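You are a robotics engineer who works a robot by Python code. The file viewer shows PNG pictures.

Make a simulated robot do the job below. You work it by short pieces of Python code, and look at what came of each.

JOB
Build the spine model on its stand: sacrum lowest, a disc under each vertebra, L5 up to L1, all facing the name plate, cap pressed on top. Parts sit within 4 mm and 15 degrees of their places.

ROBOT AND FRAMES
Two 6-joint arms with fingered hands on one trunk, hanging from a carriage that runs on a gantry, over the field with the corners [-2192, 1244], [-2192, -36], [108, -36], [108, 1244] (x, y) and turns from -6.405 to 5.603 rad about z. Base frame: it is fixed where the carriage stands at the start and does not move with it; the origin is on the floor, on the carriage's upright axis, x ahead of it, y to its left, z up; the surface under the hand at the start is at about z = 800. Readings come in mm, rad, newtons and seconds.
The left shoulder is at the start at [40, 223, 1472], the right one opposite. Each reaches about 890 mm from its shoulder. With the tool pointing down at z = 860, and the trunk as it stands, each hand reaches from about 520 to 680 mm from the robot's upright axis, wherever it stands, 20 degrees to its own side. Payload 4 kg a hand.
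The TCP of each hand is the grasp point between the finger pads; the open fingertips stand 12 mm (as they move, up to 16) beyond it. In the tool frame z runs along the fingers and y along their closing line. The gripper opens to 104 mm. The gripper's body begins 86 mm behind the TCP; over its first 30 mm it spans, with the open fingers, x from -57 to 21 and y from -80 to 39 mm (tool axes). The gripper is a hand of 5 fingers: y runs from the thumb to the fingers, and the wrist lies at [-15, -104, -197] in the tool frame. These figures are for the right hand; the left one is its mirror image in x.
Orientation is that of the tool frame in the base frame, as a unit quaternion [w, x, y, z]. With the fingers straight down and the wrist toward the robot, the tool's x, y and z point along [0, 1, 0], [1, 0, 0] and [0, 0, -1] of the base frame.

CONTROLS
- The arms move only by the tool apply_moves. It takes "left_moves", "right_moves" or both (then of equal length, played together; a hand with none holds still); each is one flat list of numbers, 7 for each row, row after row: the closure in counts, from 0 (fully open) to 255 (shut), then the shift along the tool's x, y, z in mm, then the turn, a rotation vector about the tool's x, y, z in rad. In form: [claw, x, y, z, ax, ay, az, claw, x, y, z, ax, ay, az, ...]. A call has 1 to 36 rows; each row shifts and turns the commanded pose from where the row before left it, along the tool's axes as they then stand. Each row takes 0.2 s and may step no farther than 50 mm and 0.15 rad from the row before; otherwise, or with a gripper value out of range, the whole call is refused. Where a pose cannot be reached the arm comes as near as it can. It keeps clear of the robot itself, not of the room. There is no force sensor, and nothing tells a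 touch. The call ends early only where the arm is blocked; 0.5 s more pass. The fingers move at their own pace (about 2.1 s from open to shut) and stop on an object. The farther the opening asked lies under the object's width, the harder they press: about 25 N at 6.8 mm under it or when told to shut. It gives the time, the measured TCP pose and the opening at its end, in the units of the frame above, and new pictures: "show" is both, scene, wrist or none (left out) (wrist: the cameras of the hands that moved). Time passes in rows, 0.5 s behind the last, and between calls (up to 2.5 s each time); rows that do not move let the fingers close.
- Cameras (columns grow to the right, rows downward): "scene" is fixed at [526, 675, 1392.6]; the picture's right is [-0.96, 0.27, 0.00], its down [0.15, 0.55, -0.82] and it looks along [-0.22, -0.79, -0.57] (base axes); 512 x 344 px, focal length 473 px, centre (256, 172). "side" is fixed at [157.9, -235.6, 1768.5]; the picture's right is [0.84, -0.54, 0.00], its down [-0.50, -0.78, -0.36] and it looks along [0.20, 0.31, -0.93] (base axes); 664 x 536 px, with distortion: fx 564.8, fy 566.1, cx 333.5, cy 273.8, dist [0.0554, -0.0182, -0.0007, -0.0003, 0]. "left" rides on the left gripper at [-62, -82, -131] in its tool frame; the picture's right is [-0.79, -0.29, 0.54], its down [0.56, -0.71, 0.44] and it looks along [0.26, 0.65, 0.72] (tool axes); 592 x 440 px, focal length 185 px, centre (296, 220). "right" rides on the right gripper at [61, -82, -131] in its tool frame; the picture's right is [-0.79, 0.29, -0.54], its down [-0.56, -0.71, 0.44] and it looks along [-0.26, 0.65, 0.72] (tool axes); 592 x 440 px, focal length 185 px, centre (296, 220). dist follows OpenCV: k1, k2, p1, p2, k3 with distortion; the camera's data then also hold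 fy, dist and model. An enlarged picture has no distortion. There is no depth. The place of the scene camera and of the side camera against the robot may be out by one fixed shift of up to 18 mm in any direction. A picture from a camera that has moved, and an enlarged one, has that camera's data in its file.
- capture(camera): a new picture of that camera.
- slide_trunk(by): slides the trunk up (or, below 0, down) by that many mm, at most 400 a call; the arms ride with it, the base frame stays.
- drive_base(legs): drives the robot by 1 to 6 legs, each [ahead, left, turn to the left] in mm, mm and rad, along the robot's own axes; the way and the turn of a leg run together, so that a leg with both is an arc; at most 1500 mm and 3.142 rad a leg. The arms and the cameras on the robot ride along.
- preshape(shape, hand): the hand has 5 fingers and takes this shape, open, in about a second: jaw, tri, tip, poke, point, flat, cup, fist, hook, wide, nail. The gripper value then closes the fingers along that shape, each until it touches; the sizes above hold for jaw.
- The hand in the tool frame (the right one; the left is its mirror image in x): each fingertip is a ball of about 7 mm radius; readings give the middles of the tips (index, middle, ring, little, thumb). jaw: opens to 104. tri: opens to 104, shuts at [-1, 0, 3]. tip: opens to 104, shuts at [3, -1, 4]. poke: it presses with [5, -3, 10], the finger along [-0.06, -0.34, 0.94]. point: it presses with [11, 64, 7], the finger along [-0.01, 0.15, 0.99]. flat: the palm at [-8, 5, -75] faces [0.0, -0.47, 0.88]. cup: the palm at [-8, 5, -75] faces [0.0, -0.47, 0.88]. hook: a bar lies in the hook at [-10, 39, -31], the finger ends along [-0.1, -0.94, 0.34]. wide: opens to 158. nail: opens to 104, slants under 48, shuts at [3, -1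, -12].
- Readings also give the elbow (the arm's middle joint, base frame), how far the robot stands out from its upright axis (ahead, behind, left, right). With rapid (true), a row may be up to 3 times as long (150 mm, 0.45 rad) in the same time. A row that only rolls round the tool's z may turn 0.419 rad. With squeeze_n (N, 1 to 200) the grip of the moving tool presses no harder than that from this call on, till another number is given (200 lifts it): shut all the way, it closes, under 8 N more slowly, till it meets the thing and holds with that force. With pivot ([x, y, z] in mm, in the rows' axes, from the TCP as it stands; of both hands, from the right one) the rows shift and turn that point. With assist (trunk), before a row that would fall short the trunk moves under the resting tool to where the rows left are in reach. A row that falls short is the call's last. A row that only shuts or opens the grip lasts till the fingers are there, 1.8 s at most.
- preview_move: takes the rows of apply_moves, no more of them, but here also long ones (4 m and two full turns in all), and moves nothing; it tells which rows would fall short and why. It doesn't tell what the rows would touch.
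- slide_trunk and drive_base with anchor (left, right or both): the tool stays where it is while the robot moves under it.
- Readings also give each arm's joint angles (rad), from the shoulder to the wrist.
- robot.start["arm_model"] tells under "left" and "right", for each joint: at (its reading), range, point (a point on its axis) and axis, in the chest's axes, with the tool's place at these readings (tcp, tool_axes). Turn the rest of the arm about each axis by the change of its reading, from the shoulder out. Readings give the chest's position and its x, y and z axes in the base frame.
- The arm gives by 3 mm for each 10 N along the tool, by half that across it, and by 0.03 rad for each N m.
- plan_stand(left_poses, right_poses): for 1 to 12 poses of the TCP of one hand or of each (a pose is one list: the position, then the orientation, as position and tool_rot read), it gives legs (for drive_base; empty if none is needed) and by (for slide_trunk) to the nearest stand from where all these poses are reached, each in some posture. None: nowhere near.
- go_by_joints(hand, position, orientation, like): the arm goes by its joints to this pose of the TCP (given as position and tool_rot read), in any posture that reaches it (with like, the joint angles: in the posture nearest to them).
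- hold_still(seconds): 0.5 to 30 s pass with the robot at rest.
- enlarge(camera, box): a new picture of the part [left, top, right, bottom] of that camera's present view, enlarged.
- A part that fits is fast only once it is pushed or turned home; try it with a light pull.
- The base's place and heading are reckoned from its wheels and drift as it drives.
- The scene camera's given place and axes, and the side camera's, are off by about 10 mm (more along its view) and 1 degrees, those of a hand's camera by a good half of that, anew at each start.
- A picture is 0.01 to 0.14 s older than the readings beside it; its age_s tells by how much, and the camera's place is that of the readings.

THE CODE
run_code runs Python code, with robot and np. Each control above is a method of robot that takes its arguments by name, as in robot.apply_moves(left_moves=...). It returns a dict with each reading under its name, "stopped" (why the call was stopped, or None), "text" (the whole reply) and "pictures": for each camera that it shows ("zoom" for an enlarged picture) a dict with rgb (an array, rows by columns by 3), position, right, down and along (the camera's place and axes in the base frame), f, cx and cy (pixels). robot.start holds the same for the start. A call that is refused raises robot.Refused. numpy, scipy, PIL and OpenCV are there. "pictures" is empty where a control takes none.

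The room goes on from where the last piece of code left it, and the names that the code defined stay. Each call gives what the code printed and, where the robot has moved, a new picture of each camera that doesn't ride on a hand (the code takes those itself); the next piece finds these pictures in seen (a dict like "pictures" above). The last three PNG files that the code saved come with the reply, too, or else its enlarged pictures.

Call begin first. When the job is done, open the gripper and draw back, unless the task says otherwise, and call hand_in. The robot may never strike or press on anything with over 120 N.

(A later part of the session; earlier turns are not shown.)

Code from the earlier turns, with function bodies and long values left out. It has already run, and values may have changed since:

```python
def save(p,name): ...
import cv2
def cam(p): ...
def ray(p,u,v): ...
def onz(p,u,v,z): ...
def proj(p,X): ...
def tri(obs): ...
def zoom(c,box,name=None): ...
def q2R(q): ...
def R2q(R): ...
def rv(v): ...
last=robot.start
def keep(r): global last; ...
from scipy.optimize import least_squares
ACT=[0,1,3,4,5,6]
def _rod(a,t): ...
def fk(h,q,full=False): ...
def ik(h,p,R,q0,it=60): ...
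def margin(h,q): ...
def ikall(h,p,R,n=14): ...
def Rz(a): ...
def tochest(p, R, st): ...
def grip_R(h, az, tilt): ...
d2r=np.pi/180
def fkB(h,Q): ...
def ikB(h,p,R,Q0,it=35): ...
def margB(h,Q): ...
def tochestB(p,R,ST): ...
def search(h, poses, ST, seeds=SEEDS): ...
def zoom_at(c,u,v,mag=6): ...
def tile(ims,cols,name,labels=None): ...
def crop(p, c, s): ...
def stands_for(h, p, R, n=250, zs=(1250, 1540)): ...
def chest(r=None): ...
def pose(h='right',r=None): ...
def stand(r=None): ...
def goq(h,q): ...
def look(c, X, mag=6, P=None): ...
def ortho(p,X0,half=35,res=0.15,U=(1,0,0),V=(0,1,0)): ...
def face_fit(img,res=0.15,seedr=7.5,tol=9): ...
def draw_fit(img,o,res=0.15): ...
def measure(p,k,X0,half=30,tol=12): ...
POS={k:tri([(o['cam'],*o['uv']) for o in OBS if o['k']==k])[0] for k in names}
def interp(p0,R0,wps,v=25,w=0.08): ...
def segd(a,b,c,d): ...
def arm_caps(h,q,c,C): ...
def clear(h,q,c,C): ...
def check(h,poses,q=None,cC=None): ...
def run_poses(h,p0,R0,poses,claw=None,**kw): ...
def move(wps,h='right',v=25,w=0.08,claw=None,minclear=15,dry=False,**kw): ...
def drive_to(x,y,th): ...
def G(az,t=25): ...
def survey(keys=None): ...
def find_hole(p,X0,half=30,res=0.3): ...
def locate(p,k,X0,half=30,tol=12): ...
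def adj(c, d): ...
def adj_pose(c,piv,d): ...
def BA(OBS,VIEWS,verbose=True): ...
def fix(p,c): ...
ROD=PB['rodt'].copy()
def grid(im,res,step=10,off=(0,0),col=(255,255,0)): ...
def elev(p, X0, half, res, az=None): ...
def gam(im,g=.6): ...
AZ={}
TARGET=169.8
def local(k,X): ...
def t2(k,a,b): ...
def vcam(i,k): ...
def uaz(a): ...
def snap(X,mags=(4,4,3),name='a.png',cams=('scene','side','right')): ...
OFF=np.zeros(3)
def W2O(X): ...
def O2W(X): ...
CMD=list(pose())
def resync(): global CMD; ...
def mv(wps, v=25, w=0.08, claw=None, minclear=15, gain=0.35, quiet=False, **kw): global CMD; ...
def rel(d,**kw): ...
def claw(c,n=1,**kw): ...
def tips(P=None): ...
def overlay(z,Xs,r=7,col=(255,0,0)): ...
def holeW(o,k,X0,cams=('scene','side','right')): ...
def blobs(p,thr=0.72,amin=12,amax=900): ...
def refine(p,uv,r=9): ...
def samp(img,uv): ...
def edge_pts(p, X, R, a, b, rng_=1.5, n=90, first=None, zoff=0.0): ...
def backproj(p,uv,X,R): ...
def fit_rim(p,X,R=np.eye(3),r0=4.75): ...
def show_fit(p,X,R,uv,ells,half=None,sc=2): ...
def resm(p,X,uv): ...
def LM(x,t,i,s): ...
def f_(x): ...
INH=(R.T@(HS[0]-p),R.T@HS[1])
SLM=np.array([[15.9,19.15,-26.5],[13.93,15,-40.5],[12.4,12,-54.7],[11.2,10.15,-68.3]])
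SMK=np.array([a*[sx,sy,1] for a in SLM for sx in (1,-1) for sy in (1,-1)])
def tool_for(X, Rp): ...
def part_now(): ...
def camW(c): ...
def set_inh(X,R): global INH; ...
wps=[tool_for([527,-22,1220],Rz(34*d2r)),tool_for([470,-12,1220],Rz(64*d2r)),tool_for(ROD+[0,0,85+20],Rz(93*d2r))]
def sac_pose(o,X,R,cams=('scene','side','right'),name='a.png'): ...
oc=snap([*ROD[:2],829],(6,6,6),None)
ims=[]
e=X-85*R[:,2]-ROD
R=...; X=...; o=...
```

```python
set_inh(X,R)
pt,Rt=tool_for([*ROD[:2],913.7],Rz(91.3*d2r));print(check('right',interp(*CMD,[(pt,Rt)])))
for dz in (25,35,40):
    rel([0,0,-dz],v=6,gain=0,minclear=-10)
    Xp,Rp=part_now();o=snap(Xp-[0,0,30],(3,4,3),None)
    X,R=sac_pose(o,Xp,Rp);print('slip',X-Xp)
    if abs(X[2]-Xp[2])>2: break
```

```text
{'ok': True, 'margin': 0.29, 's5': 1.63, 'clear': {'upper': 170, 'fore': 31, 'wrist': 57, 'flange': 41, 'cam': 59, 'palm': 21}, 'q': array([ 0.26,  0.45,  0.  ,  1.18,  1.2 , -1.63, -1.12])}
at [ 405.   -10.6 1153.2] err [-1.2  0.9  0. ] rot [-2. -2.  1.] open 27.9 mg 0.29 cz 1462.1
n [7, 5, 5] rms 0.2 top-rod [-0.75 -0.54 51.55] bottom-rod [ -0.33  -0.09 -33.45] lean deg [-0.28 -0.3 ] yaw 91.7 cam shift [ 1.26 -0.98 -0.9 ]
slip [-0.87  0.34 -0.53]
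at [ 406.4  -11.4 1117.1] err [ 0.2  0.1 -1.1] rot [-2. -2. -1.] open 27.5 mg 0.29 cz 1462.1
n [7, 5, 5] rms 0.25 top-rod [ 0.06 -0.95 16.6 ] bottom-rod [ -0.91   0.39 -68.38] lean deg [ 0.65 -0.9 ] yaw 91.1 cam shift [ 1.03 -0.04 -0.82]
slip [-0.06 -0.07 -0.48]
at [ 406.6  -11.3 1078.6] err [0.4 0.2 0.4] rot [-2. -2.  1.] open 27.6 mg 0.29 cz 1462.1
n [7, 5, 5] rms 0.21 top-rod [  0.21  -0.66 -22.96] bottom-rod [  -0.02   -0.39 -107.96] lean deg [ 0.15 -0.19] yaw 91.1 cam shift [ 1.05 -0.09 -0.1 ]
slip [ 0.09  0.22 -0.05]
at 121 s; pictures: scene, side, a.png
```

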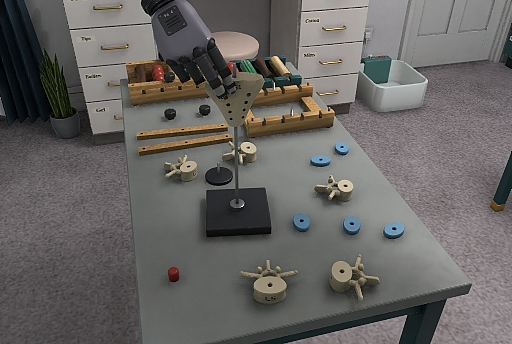

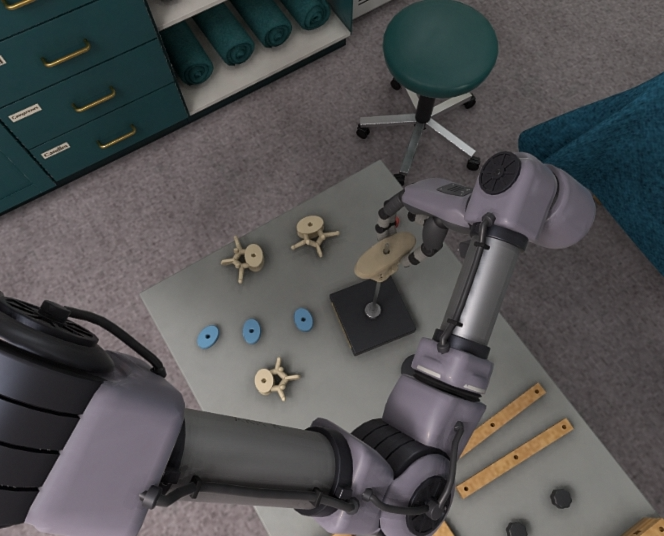

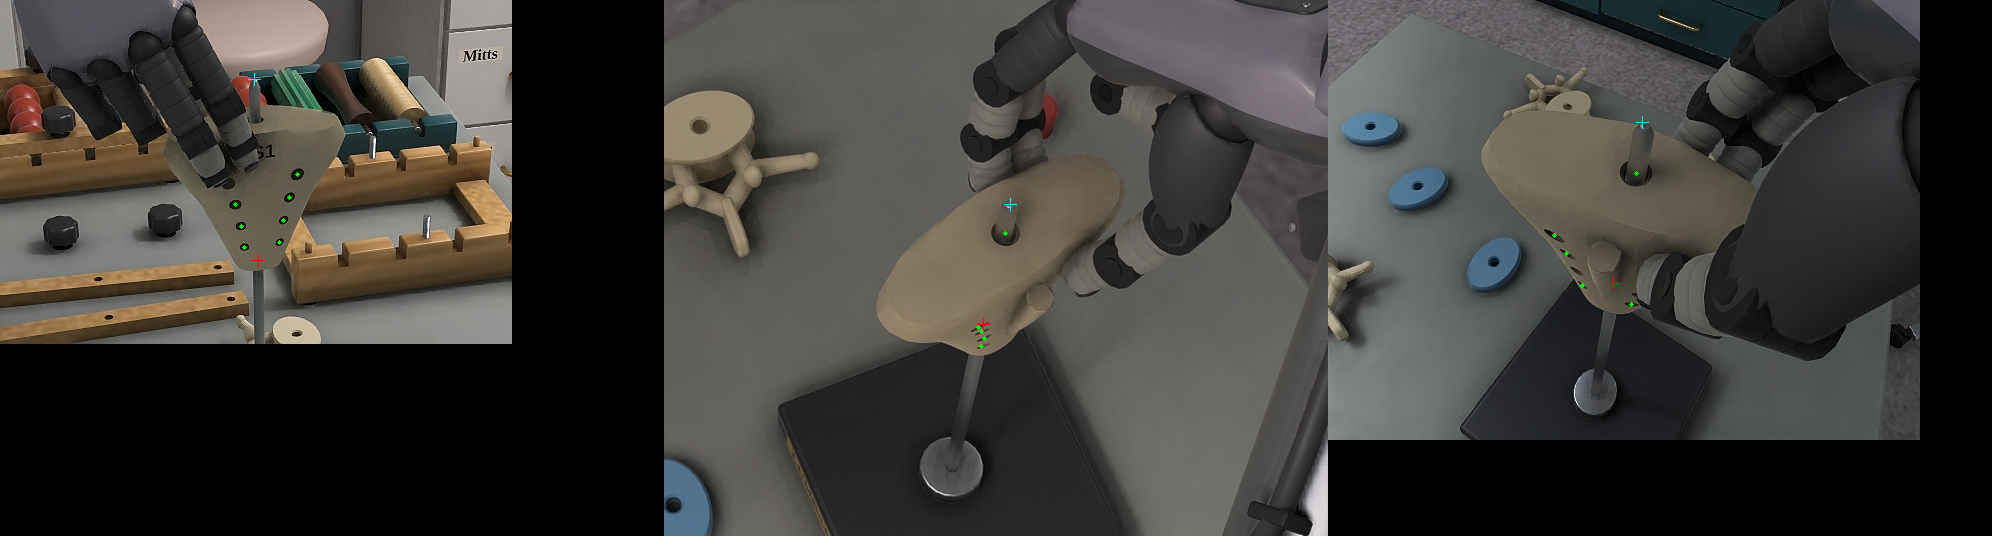

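```python
for zt in (1040,980,930,916):
    Xp,Rp=part_now();rel([0,0,zt-Xp[2]],v=8,gain=0,minclear=0)
    Xp,Rp=part_now();o=snap(Xp-[0,0,30],(3,4,2.5),None)
    X,R=sac_pose(o,Xp,Rp);print('slip',X-Xp,X)
    if abs(X[2]-Xp[2])>2.5: break
```

```text
at [ 405.8  -11.1 1028.6] err [-0.4  0.4 -1.4] rot [-2. -2.  1.] open 27.6 mg 0.29 cz 1462.1
n [7, 5, 5] rms 0.28 top-rod [ -0.54  -0.81 -72.93] bottom-rod [  -0.63   -0.53 -157.93] lean deg [ 0.06 -0.18] yaw 92.7 cam shift [ 0.65 -0.33 -0.12]
slip [-0.66  0.08 -1.8 ] [ 387.07  -12.23 1038.2 ]
at [406.5 -11.9 971. ] err [ 0.3 -0.4  1. ] rot [-2.  0. -1.] open 27.6 mg 0.29 cz 1462.1
n [7, 3, 5] rms 0.17 top-rod [  -0.3    -0.84 -131.94] bottom-rod [  -0.82   -0.71 -216.94] lean deg [ 0.35 -0.09] yaw 92.6 cam shift [ 0.94 -1.5   0.74]
slip [-0.42  0.05 -0.8 ] [387.32 -12.27 979.2 ]
at [405.9 -12.4 920.2] err [-0.3 -0.9  0.2] rot [-2. -4.  1.] open 26.5 mg 0.32 cz 1462.0
n [7, 3, 4] rms 0.36 top-rod [  -0.3    -1.14 -183.11] bottom-rod [   0.48   -0.92 -268.11] lean deg [-0.53 -0.15] yaw 92.3 cam shift [0.32 0.8  0.8 ]
slip [-0.43 -0.25 -1.98] [387.31 -12.57 928.02]
at [405.4 -11.  906.7] err [-0.8  0.5  0.7] rot [1. 0. 3.] open 26.5 mg 0.36 cz 1462.1
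n [7, 3, 4] rms 0.49 top-rod [  -0.72   -0.26 -195.94] bottom-rod [  -0.5     1.54 -280.92] lean deg [-0.15 -1.21] yaw 91.8 cam shift [ 0.46 -0.95  2.5 ]
slip [-0.85  0.63 -0.8 ] [386.89 -11.68 915.2 ]
at 128 s; pictures: scene, side, a.png
```

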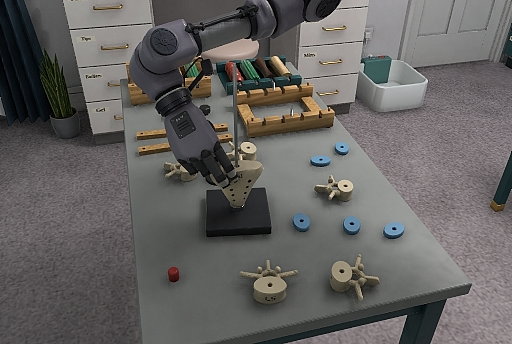

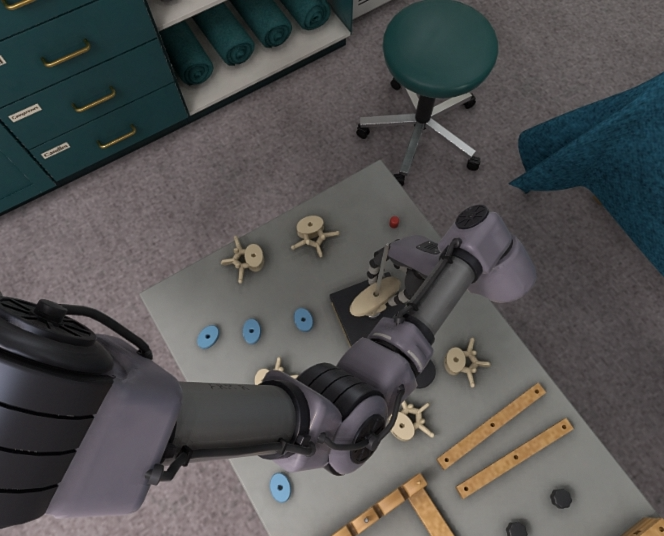

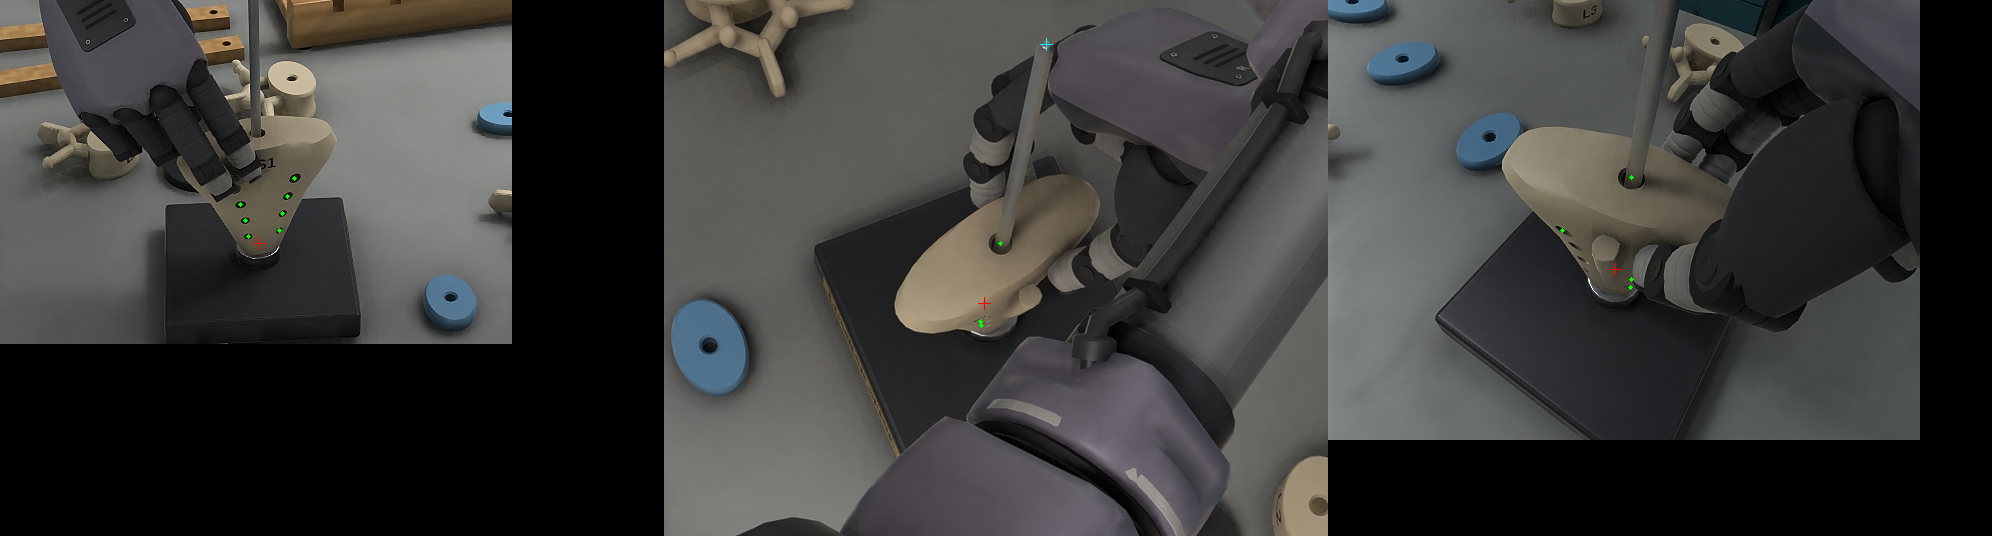

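```python
rel([0,0,-1.5],v=2,gain=0,minclear=0)
claw(165);claw(125)
rel([0,0,30],v=10,minclear=0)
rel([70,0,60],v=20,minclear=0)
mv([(np.array([520,-30,1200.]),G(-40))],v=30)
o=snap([*ROD[:2],880],(4,5,3),None)
X,R=sac_pose(o,np.array([*ROD[:2],913.7]),Rz(92*d2r),cams=('scene','side'));print(X)
def rank(res,h='right',n=6,skip=('palm',)):
    out=[]
    for m_,s,P in res:
        c=np.array([s[0],s[1],s[3]]);C=Rz(s[2]);cl=min(min(v for k,v in clear(h,q,c,C).items() if k not in skip) for q in P)
        out.append((min(m_,cl/60),m_,cl,s,P))
    out.sort(key=lambda t:-t[0])
    for sc,m_,cl,s,P in out[:n]: print('   ',round(m_,2),round(cl),s,P[0,ACT],P[-1,ACT])
    return out
def atpart(X,az,t=25,off=0): return (np.array(X,float)+off*uaz(az),G(az,t))
poses=[atpart([*ROD[:2],z],170) for z in (1150,1050,950)]+[atpart([*ROD[:2],905],az,20,18) for az in (181,200,220,240,260)]
ST=stands_for('right',*poses[3],900);ST=ST[ST[:,1]<700]
rk=rank(search('right',poses,ST))
```

```text
at [406.  -11.  905.8] err [-0.2  0.5  1.3] rot [1. 0. 3.] open 26.5 mg 0.37 cz 1462.1
open 35.7 [[8.0, 25.1, 3.8], [-10.1, 26.0, 3.8], [-26.1, -6.9, -56.6], [-42.0, -9.2, -63.9], [-0.3, -27.1, 4.5]]
open 51.0 [[9.5, 32.8, 4.6], [-9.4, 34.9, 3.5], [-27.2, -7.1, -56.1], [-42.3, -10.7, -62.2], [-0.4, -33.5, 3.0]]
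at [405.  -10.7 934.4] err [-1.2  0.8 -0.1] rot [-6. -2.  0.] open 50.8 mg 0.34 cz 1462.0
at [476.3 -11.2 992.1] err [ 0.5  0.  -2.3] rot [-1.  1.  4.] open 50.8 mg 0.22 cz 1462.0
at [ 520.3  -28.4 1201.3] err [0.3 1.6 1.3] rot [-3. -5.  6.] open 51.2 mg 0.25 cz 1462.0
n [8, 1] rms 0.08 top-rod [  -0.48   -0.51 -197.21] bottom-rod [  -0.28    0.13 -282.21] lean deg [-0.14 -0.44] yaw 93.1 cam shift [0. 0. 0.]
[387.14 -11.94 913.92]
    0.44 25 [  54.7   524.47   -0.26 1525.2 ] [-0.01  0.27  2.   -0.37 -1.56  1.62] [ 0.16  0.55  1.03  1.25 -0.84 -0.61]
    0.39 25 [  76.84  588.17   -0.34 1487.48] [ 0.1   0.4   1.96 -0.2  -1.59  1.55] [ 0.37  0.58  0.84  1.27 -0.99 -0.75]
    0.38 25 [-156.83  429.57   -0.09 1492.4 ] [ 0.44  0.01  1.53 -0.66 -1.59  1.65] [ 0.46  0.37  0.83  0.89 -0.78 -0.34]
    0.38 25 [  30.54  406.54   -0.07 1532.43] [-0.15  0.04  2.14 -0.66 -1.63  1.67] [-0.24  0.52  1.47  0.98 -0.6  -0.11]
    0.37 25 [-113.72  398.6     0.01 1528.96] [ 0.2   0.07  1.75 -0.64 -1.64  1.75] [ 0.15  0.44  1.1   0.93 -0.67 -0.18]
    0.33 25 [-157.2   293.13    0.13 1530.05] [ 0.25 -0.07  1.67 -0.82 -1.68  1.84] [ 0.07  0.33  1.22  0.61 -0.62  0.15]
at 135 s; pictures: scene, side, a.png
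```

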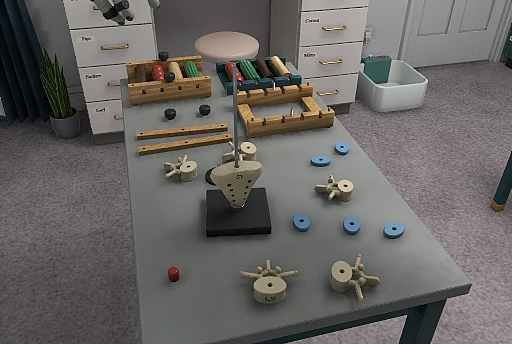

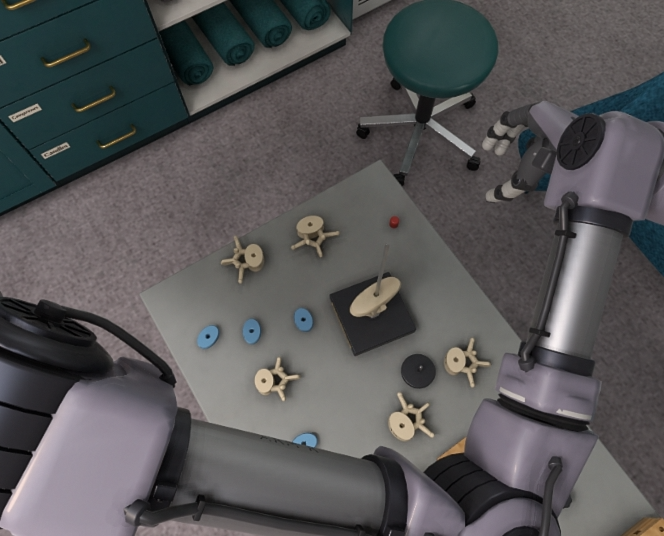

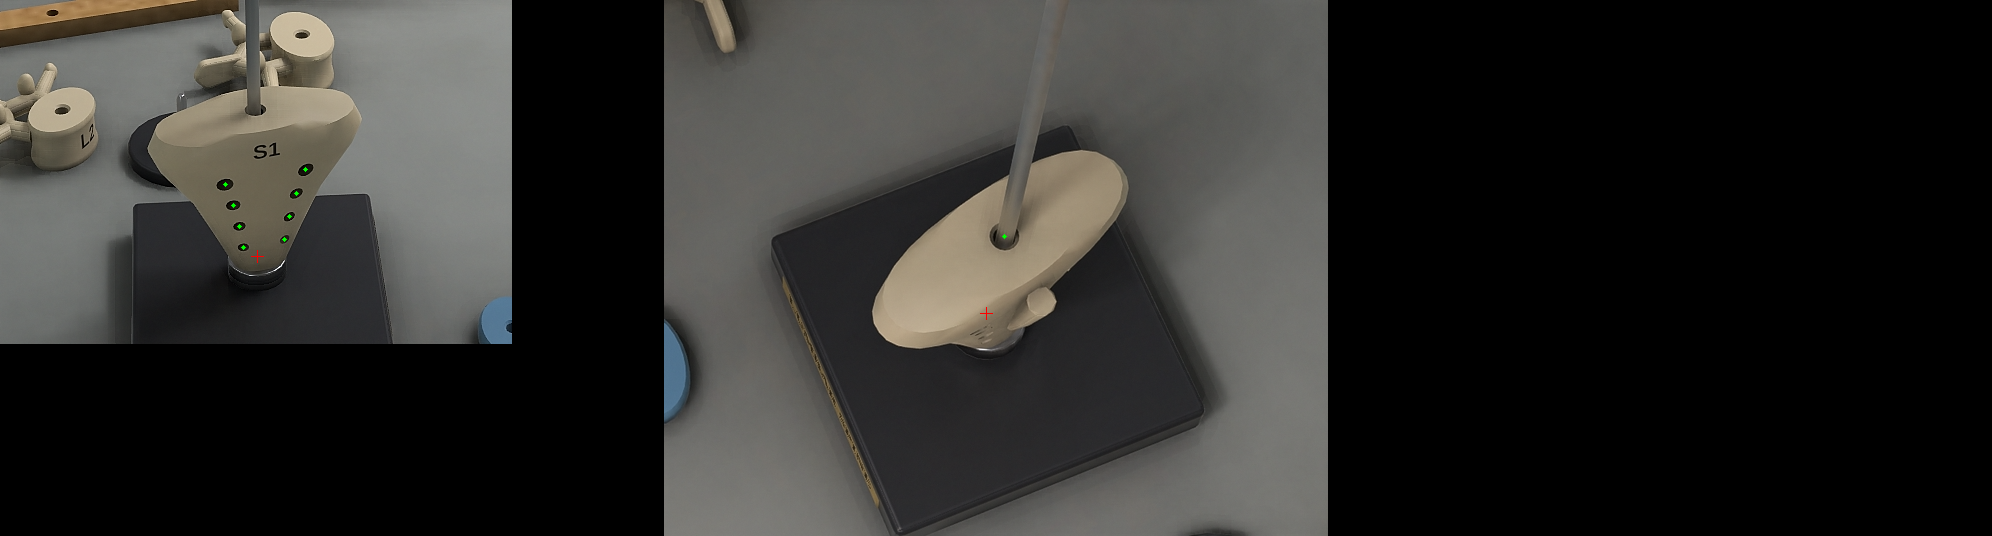

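```python
ROD_W=ROD.copy()
def clear(h,q,c,C):
    out={};rt=W2O(ROD)
    for n,a,b,r_ in arm_caps(h,q,c,C):
        out[n]=min(segd(a,b,np.array([rt[0],rt[1],800.]),rt)-r_-3,min(a[2],b[2])-r_-(805 if n=='palm' else 830 if n in('flange','cam') else 890))
    return out
def stand_clear(s):
    c=np.array([s[0],s[1],s[3]]);C=Rz(s[2]);m=1e9;rt=W2O(ROD)
    for h in ('right','left'):
        q=np.array(last[h+'_joint angles']);m=min(m,min(clear(h,q,c,C).values()))
        m=min(m,min(1100-max(a[1],b[1])-r_ for n,a,b,r_ in arm_caps(h,q,c,C)))
        p,R=fk(h,q);p=C@p+c;R=C@R
        m=min(m,segd(p+R@[0,-60,0],p+R@[0,60,0],np.array([rt[0],rt[1],800.]),rt)-40,p[2]-900)
    return m
def drive(x,y,th,zc=None):
    s=stand()
    if zc is not None and zc>s[3]+3: keep(robot.slide_trunk(by=float(zc-s[3])));s=stand()
    best=None
    for order in (0,1):
        mid=np.array([x,y,s[2],s[3]]) if order==0 else np.array([s[0],s[1],th,s[3]]);end=np.array([x,y,th,s[3]])
        m=min(stand_clear(a+(b-a)*t) for a,b in((s,mid),(mid,end)) for t in np.linspace(0,1,16))
        if best is None or m>best[0]: best=(m,order)
    if best[0]<25: resync();raise RuntimeError(f'drive not clear {best}')
    d=Rz(s[2] if best[1]==0 else th).T@np.array([x-s[0],y-s[1],0]);legs=[[d[0],d[1],0],[0,0,th-s[2]]]
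    if best[1]: legs=legs[::-1]
    legs=[[float(a) for a in l] for l in legs if abs(l[0])+abs(l[1])>2 or abs(l[2])>.005]
    if legs: keep(robot.drive_base(legs=legs))
    s=stand()
    if zc is not None and zc<s[3]-3:
        m=min(stand_clear(np.r_[s[:3],z]) for z in np.linspace(s[3],zc,6))
        if m<25: resync();raise RuntimeError(f'slide not clear {m}')
        keep(robot.slide_trunk(by=float(zc-s[3])))
    resync();print('stand',stand(),'clear',round(best[0]),'tcp',CMD[0])
def handcam(z):
    # hand picture with the camera placed by the tracked pose, in the world frame
    p,R=pose();p2,R2=CMD;q=dict(z);T=R2@R.T;q['position']=p2+T@(z['position']-p)
    for a in('right','down','along'): q[a]=T@z[a]
    return camW(q)
ONTABLE=['L5','L4','L3','L2','L1','d1','d2','d3','d4','d5']
def reloc(update=True):
    global OFF
    P=handcam(fix(robot.capture(camera='right')['pictures']['right'],'right'));obs=[]
    for k in ONTABLE:
        if (POS[k]-P['position'])@P['along']<60: continue
        u,v=proj(P,POS[k])
        if not(15<u<577 and 15<v<425): continue
        z=handcam(fix(zoom_at('right',u,v,4),'right'))
        try: X,f,im,good=locate(z,k,POS[k],36)
        except Exception: continue
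        if good: obs.append((k,W2O(X),f['face']['az']+np.degrees(OFF[2])-AZ[k]))
    if not obs: print('no landmark');return
    def f(x): return np.r_[np.ravel([(Rz(x[2])@(POS[k]-ROD)+ROD+[x[0],x[1],0]-X)[:2] for k,X,a in obs]),(x[2]-OFF[2])/.012]
    s=least_squares(f,OFF);print('reloc',[k for k,_,_ in obs],'OFF',s.x[:2],round(np.degrees(s.x[2]),2),'rms',round(float(np.sqrt((s.fun**2).mean())),2))
    if update: OFF=s.x.copy()
def Wp(X,R): return (W2O(X),Rz(OFF[2])@R)
drive(-100,400,0,1525)
print(last['stands out'],last['right_joint angles'])
print(check('right',interp(*CMD,[(np.array([400,60,1200.]),G(-110)),(np.array([340,-10,1190.]),G(-170))])))
```

```text
stand [ -95.7   397.3    -0.01 1524.5 ] clear 113 tcp [ 393.   -26.2 1264.3]
[566.0, 94.0, 337.0, 594.0] [0.255, 1.052, 0.0, 1.787, 1.557, -1.304, 0.033]
{'ok': True, 'margin': 0.29, 's5': 1.12, 'clear': {'upper': 223, 'fore': 237, 'wrist': 223, 'flange': 145, 'cam': 219, 'palm': 102}, 'q': array([-0.02,  0.22,  0.  ,  2.18, -0.37, -1.66,  1.46])}
at 140 s; pictures: scene, side
```

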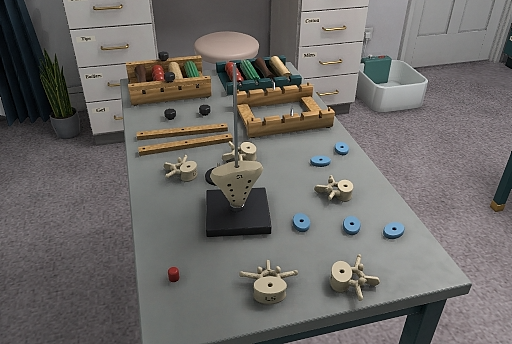

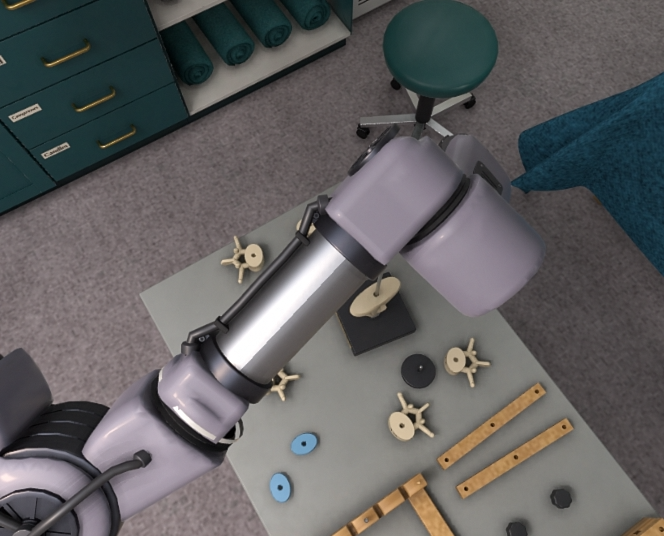

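```python
reloc()
mv([Wp([400,60,1200.],G(-110)),Wp([330,-10,1190.],G(-177,20))],v=30,w=.12)
reloc()
mv([Wp([315,-14,1000.],G(-177,20))],v=25)
reloc()
o=snap([*ROD[:2],900],(4,4,2.5))
```

```text
reloc ['L5', 'L4', 'L3', 'L2', 'd1', 'd2', 'd3'] OFF [-2.22  1.26] 0.0 rms 0.17
at [ 325.6   -8.4 1189.8] err [-2.2  0.3 -0.2] rot [-1. -3. -2.] open 51.2 mg 0.22 cz 1524.5
reloc ['L4', 'L1', 'd1'] OFF [1.59 1.36] 0.12 rms 0.33
at [ 316.4  -11.3 1000.4] err [-0.2  1.5  0.4] rot [-1. -3. -2.] open 51.2 mg 0.29 cz 1524.6
reloc ['L1', 'd1'] OFF [1.52 2.04] 0.07 rms 0.06
at 146 s; pictures: scene, side, a.png
```

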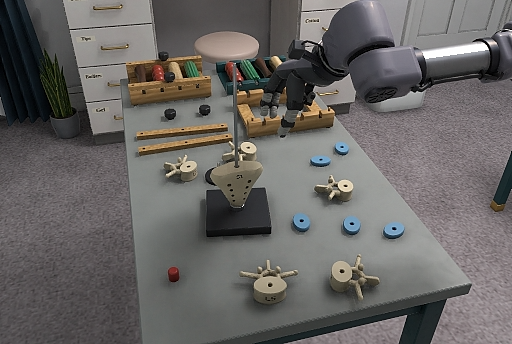

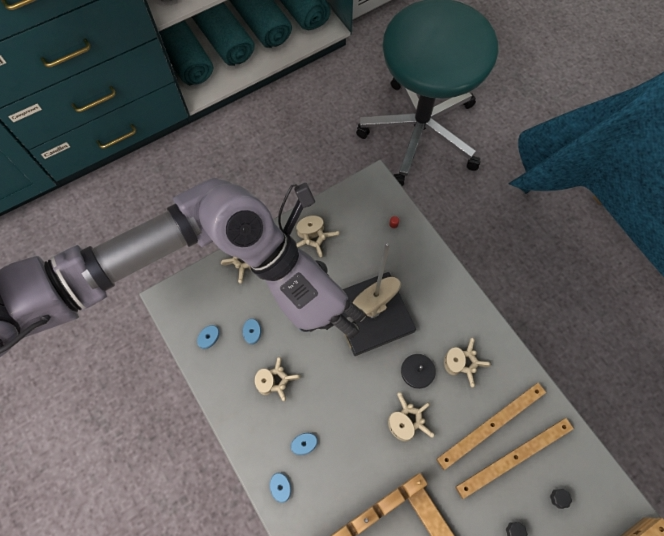

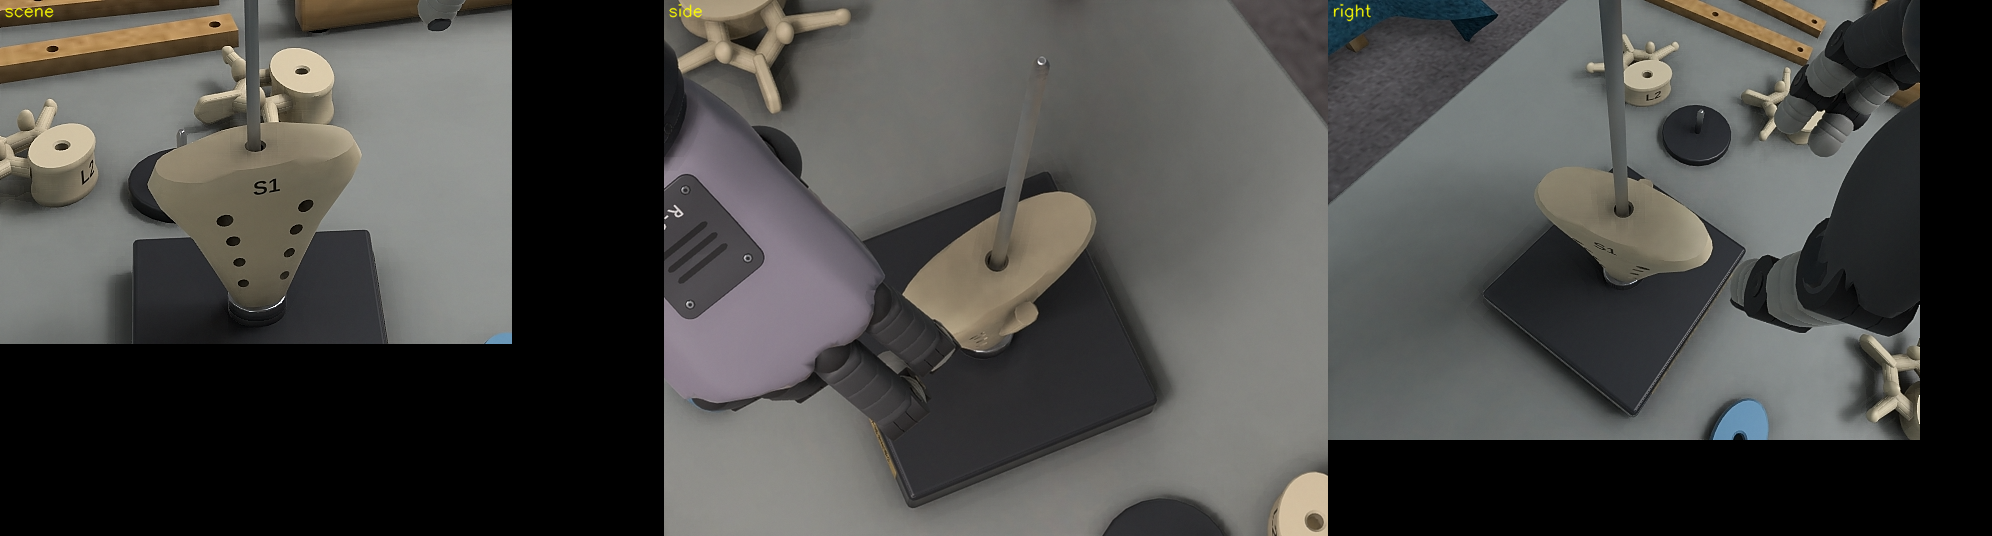

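```python
def wing(az,dz=0,off=23):
    R=G(az,20);return Wp(np.array([*ROD[:2],913.9-11+dz])+off*uaz(az)-R@[-.4,-.3,3.5],R)
mv([wing(183,35,35),wing(183,20)],v=15,claw=115,minclear=5)
mv([wing(183)],v=7,minclear=5)
o=snap([*ROD[:2],900],(5,5,2.5),None)
tw=np.array([O2W(t) for t in tips()[[0,1,4]]])
tile([overlay(o[c] if c!='right' else handcam(o[c]),tw) for c in o],3,'a.png')
print(check('right',interp(*CMD,[wing(a) for a in np.linspace(183,259.8,12)])))
```

```text
at [365.  -10.7 925.9] err [-0.4  0.3 -0.4] rot [-1. -3. -1.] open 56.4 mg 0.48 cz 1524.5
at [365.  -10.6 907.9] err [-0.4  0.4  1.6] rot [ 1.  5. -1.] open 56.4 mg 0.47 cz 1524.5
{'ok': True, 'margin': 0.47, 's5': 0.56, 'clear': {'upper': 218, 'fore': 47, 'wrist': 43, 'flange': 37, 'cam': 55, 'palm': 22}, 'q': array([ 0.1 ,  0.44,  0.  ,  1.17,  0.91, -0.69, -0.15])}
at 149 s; pictures: scene, side, a.png
```

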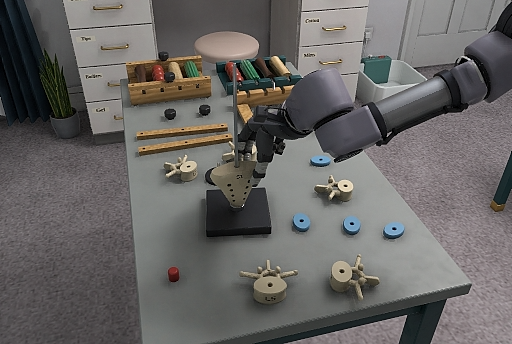

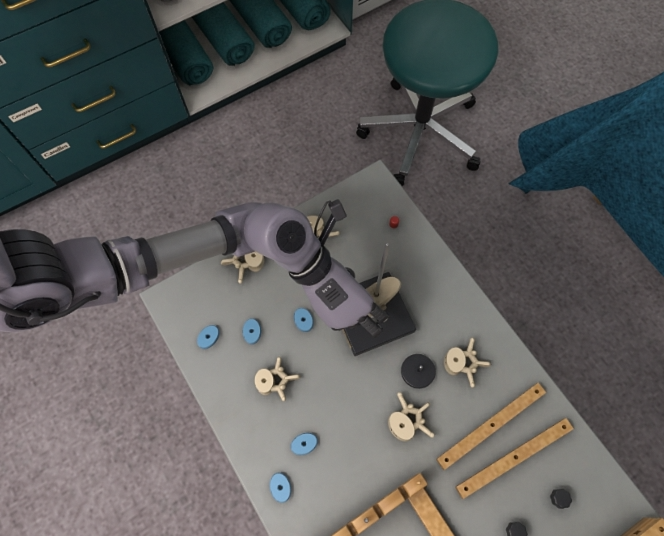

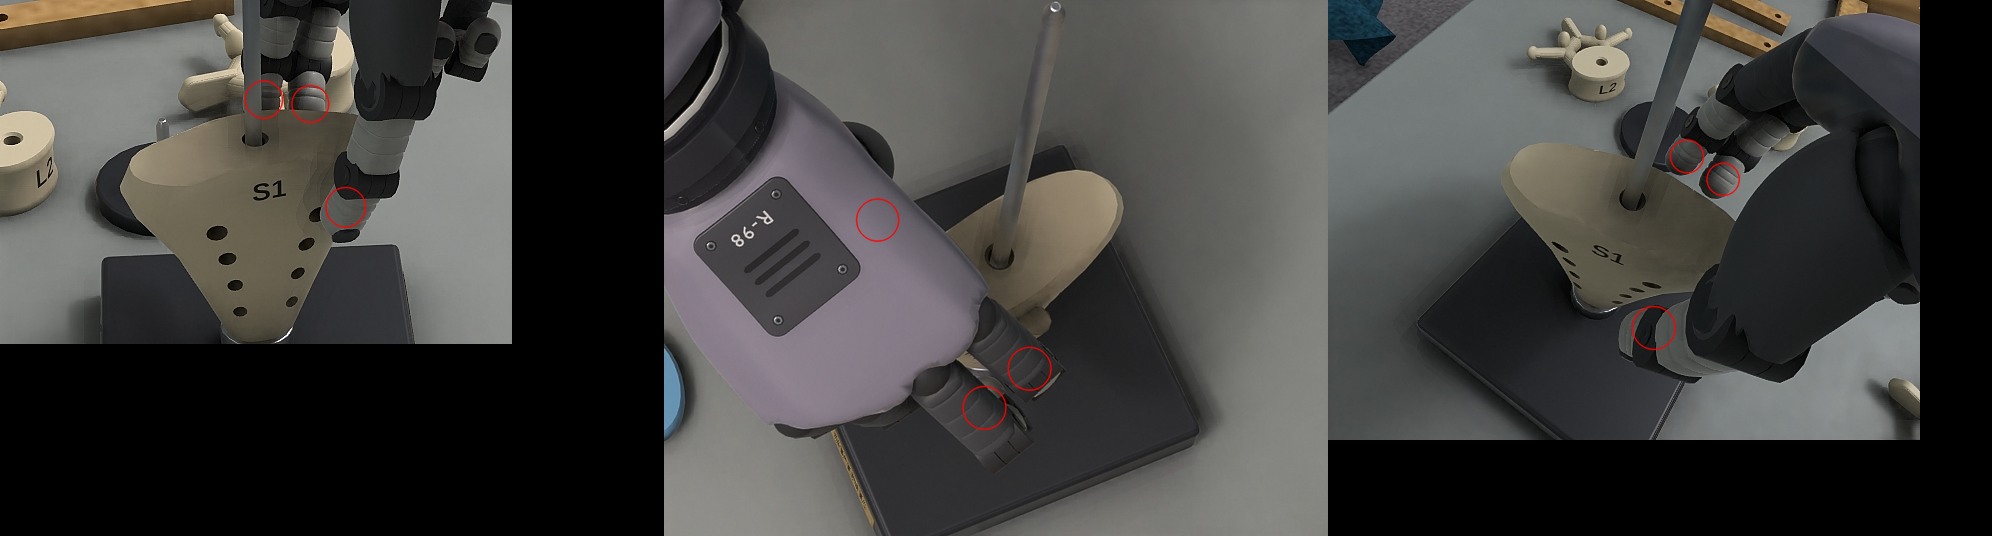

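```python
claw(150);claw(255,2,squeeze_n=5)
o=snap([*ROD[:2],890],(4,5,2.5),None)
X,R=sac_pose(o,np.array([*ROD[:2],913.9]),Rz(93*d2r),name=None)
y0=np.degrees(np.arctan2(R[1,0],R[0,0]))
mv([wing(a) for a in np.linspace(183,220,13)[1:]],v=5,w=.06,minclear=5,gain=0)
o=snap([*ROD[:2],890],(4,5,2.5),None)
X,R=sac_pose(o,np.array([*ROD[:2],913.9]),Rz((y0+37)*d2r))
```

```text
open 41.3 [[8.0, 28.3, 4.1], [-10.1, 28.7, 3.7], [-26.3, -7.4, -54.9], [-42.3, -10.7, -62.2], [-0.3, -27.4, 2.2]]
open 31.0 [[7.8, 23.8, 3.9], [-9.4, 20.6, 3.7], [-26.5, -7.7, -57.9], [-41.9, -10.0, -65.3], [-0.2, -22.9, 2.6]]
n [7, 0, 6] rms 0.15 top-rod [  -0.13   -1.75 -198.49] bottom-rod [  -0.28   -0.44 -283.48] lean deg [ 0.1  -0.88] yaw 89.2 cam shift [ 0.34  0.27 -0.3 ]
at [370.  -24.3 907.3] err [-1.1  0.6  1. ] rot [-2. -3.  1.] open 29.1 mg 0.49 cz 1524.5
n [7, 0, 5] rms 0.25 top-rod [   1.26   -0.71 -197.61] bottom-rod [   0.87   -0.71 -282.6 ] lean deg [ 0.26 -0.  ] yaw 127.0 cam shift [-1.07  0.    0.06]
at 154 s; pictures: scene, side, a.png
```

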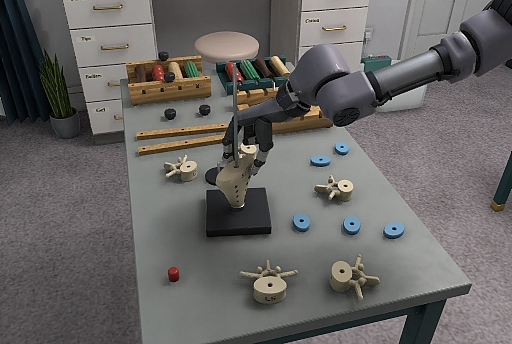

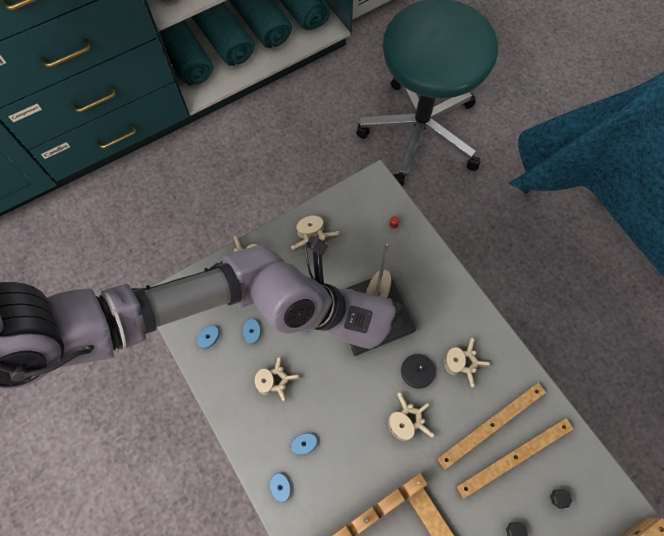

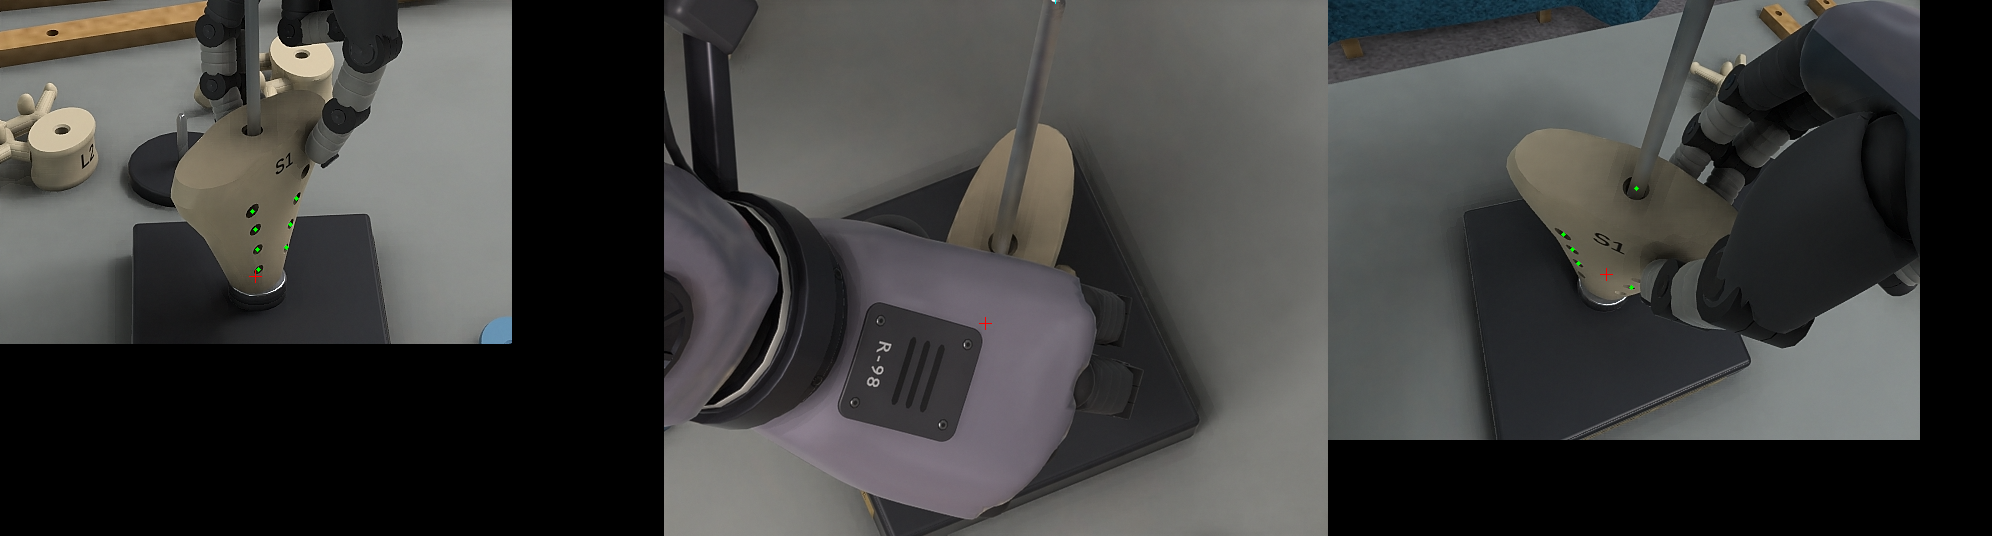

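```python
OFF[0]-=0.9
mv([wing(a) for a in np.linspace(220,262.5,15)[1:]],v=5,w=.06,minclear=5,gain=0)
claw(165);claw(125)
mv([wing(262.5,25),wing(262.5,70,70)],v=12,minclear=5)
mv([Wp([340,-110,1200],G(-110))],v=30)
mv([Wp([230,-60,1200],G(-130))],v=30,minclear=5) if check('right',interp(*CMD,[Wp([230,-60,1200],G(-130))]))['ok'] else None
def plan(X,half=60,res=.2,yaw=0,cams=('scene','side'),mag=4):
    oo=snap(X,(mag,)*len(cams),None,cams)
    return oo,[grid(ortho(oo[c] if c!='right' else handcam(oo[c]),X,half,res,U=Rz(yaw*d2r)[:,0],V=Rz(yaw*d2r)[:,1]),res) for c in cams]
oo,ims=plan(np.array([*ROD[:2],913.9]),yaw=TARGET)
def rodview():
    oo=snap(ROD,(6,6),None,('scene','side'));return oo,[grid(ortho(oo[c],ROD,12,.04,U=oo[c]['right'],V=-oo[c]['down']),.04,2) for c in oo]
o2,im2=rodview()
tile(ims+im2,2,'a.png')
```

```text
at [385.3 -34.7 906.4] err [-0.2 -1.7  0.1] rot [-0.  0.  6.] open 29.2 mg 0.66 cz 1524.5
open 35.4 [[7.9, 26.0, 4.3], [-10.4, 25.8, 3.8], [-25.9, -7.1, -57.3], [-41.8, -9.6, -63.6], [0.2, -25.5, 2.7]]
open 50.7 [[8.8, 33.1, 3.6], [-10.1, 32.8, 3.7], [-25.7, -7.5, -55.1], [-42.0, -10.6, -62.3], [0.2, -35.0, 3.1]]
at [379.  -81.2 977.1] err [-0.4 -1.5  0.8] rot [-0. -2.  3.] open 50.8 mg 0.86 cz 1524.5
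check {'ok': False, 'i': 6, 'n': 8, 'q': array([-0.56,  1.54,  0.  ,  1.98,  1.28, -0.27,  0.78])}
Traceback (most recent call last):
  File "code38", line 6, in <module>
    mv([Wp([340,-110,1200],G(-110))],v=30)
    ~~^^^^^^^^^^^^^^^^^^^^^^^^^^^^^^^^^^^^
  File "code23", line 11, in mv
    print('check',ck);raise RuntimeError('path not ok')
                      ^^^^^^^^^^^^^^^^^^^^^^^^^^^^^^^^^
RuntimeError: path not ok
at 162 s; pictures: scene, side
```

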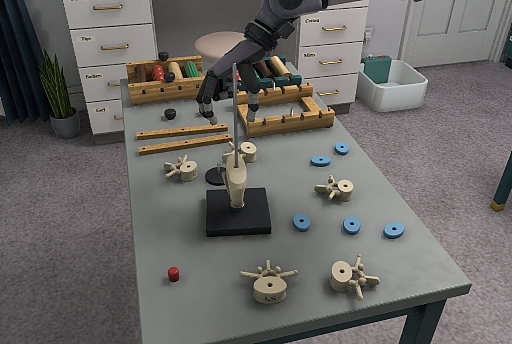

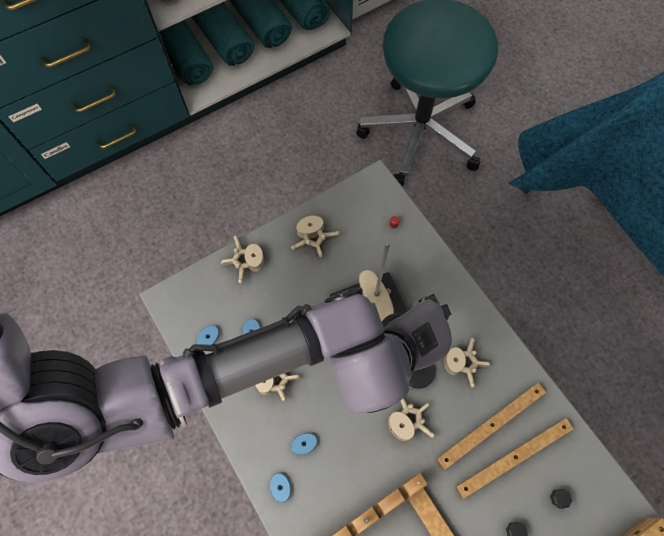

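```python
mv([Wp([330,-70,1040],G(-140)),Wp([290,-20,1100],G(-175)),Wp([290,20,1180],G(-180))],v=30,w=.1)
def plan(X,half=60,res=.2,yaw=0,cams=('scene','side'),mag=4):
    oo=snap(X,(mag,)*len(cams),None,cams)
    return oo,[grid(ortho(oo[c] if c!='right' else handcam(oo[c]),X,half,res,U=Rz(yaw*d2r)[:,0],V=Rz(yaw*d2r)[:,1]),res) for c in cams]
oo,ims=plan(np.array([*ROD[:2],913.9]),yaw=TARGET,cams=('scene','side','right'))
def rodview():
    oo=snap(ROD,(6,6),None,('scene','side'));return oo,[grid(ortho(oo[c],ROD,12,.04,U=oo[c]['right'],V=-oo[c]['down']),.04,2) for c in oo]
o2,im2=rodview()
tile(ims+im2,3,'a.png')
```

```text
at [ 290.5   22.8 1178.6] err [-0.1  0.9 -1.4] rot [2. 7. 1.] open 50.8 mg 0.27 cz 1524.5
at 166 s; pictures: scene, side, a.png
```

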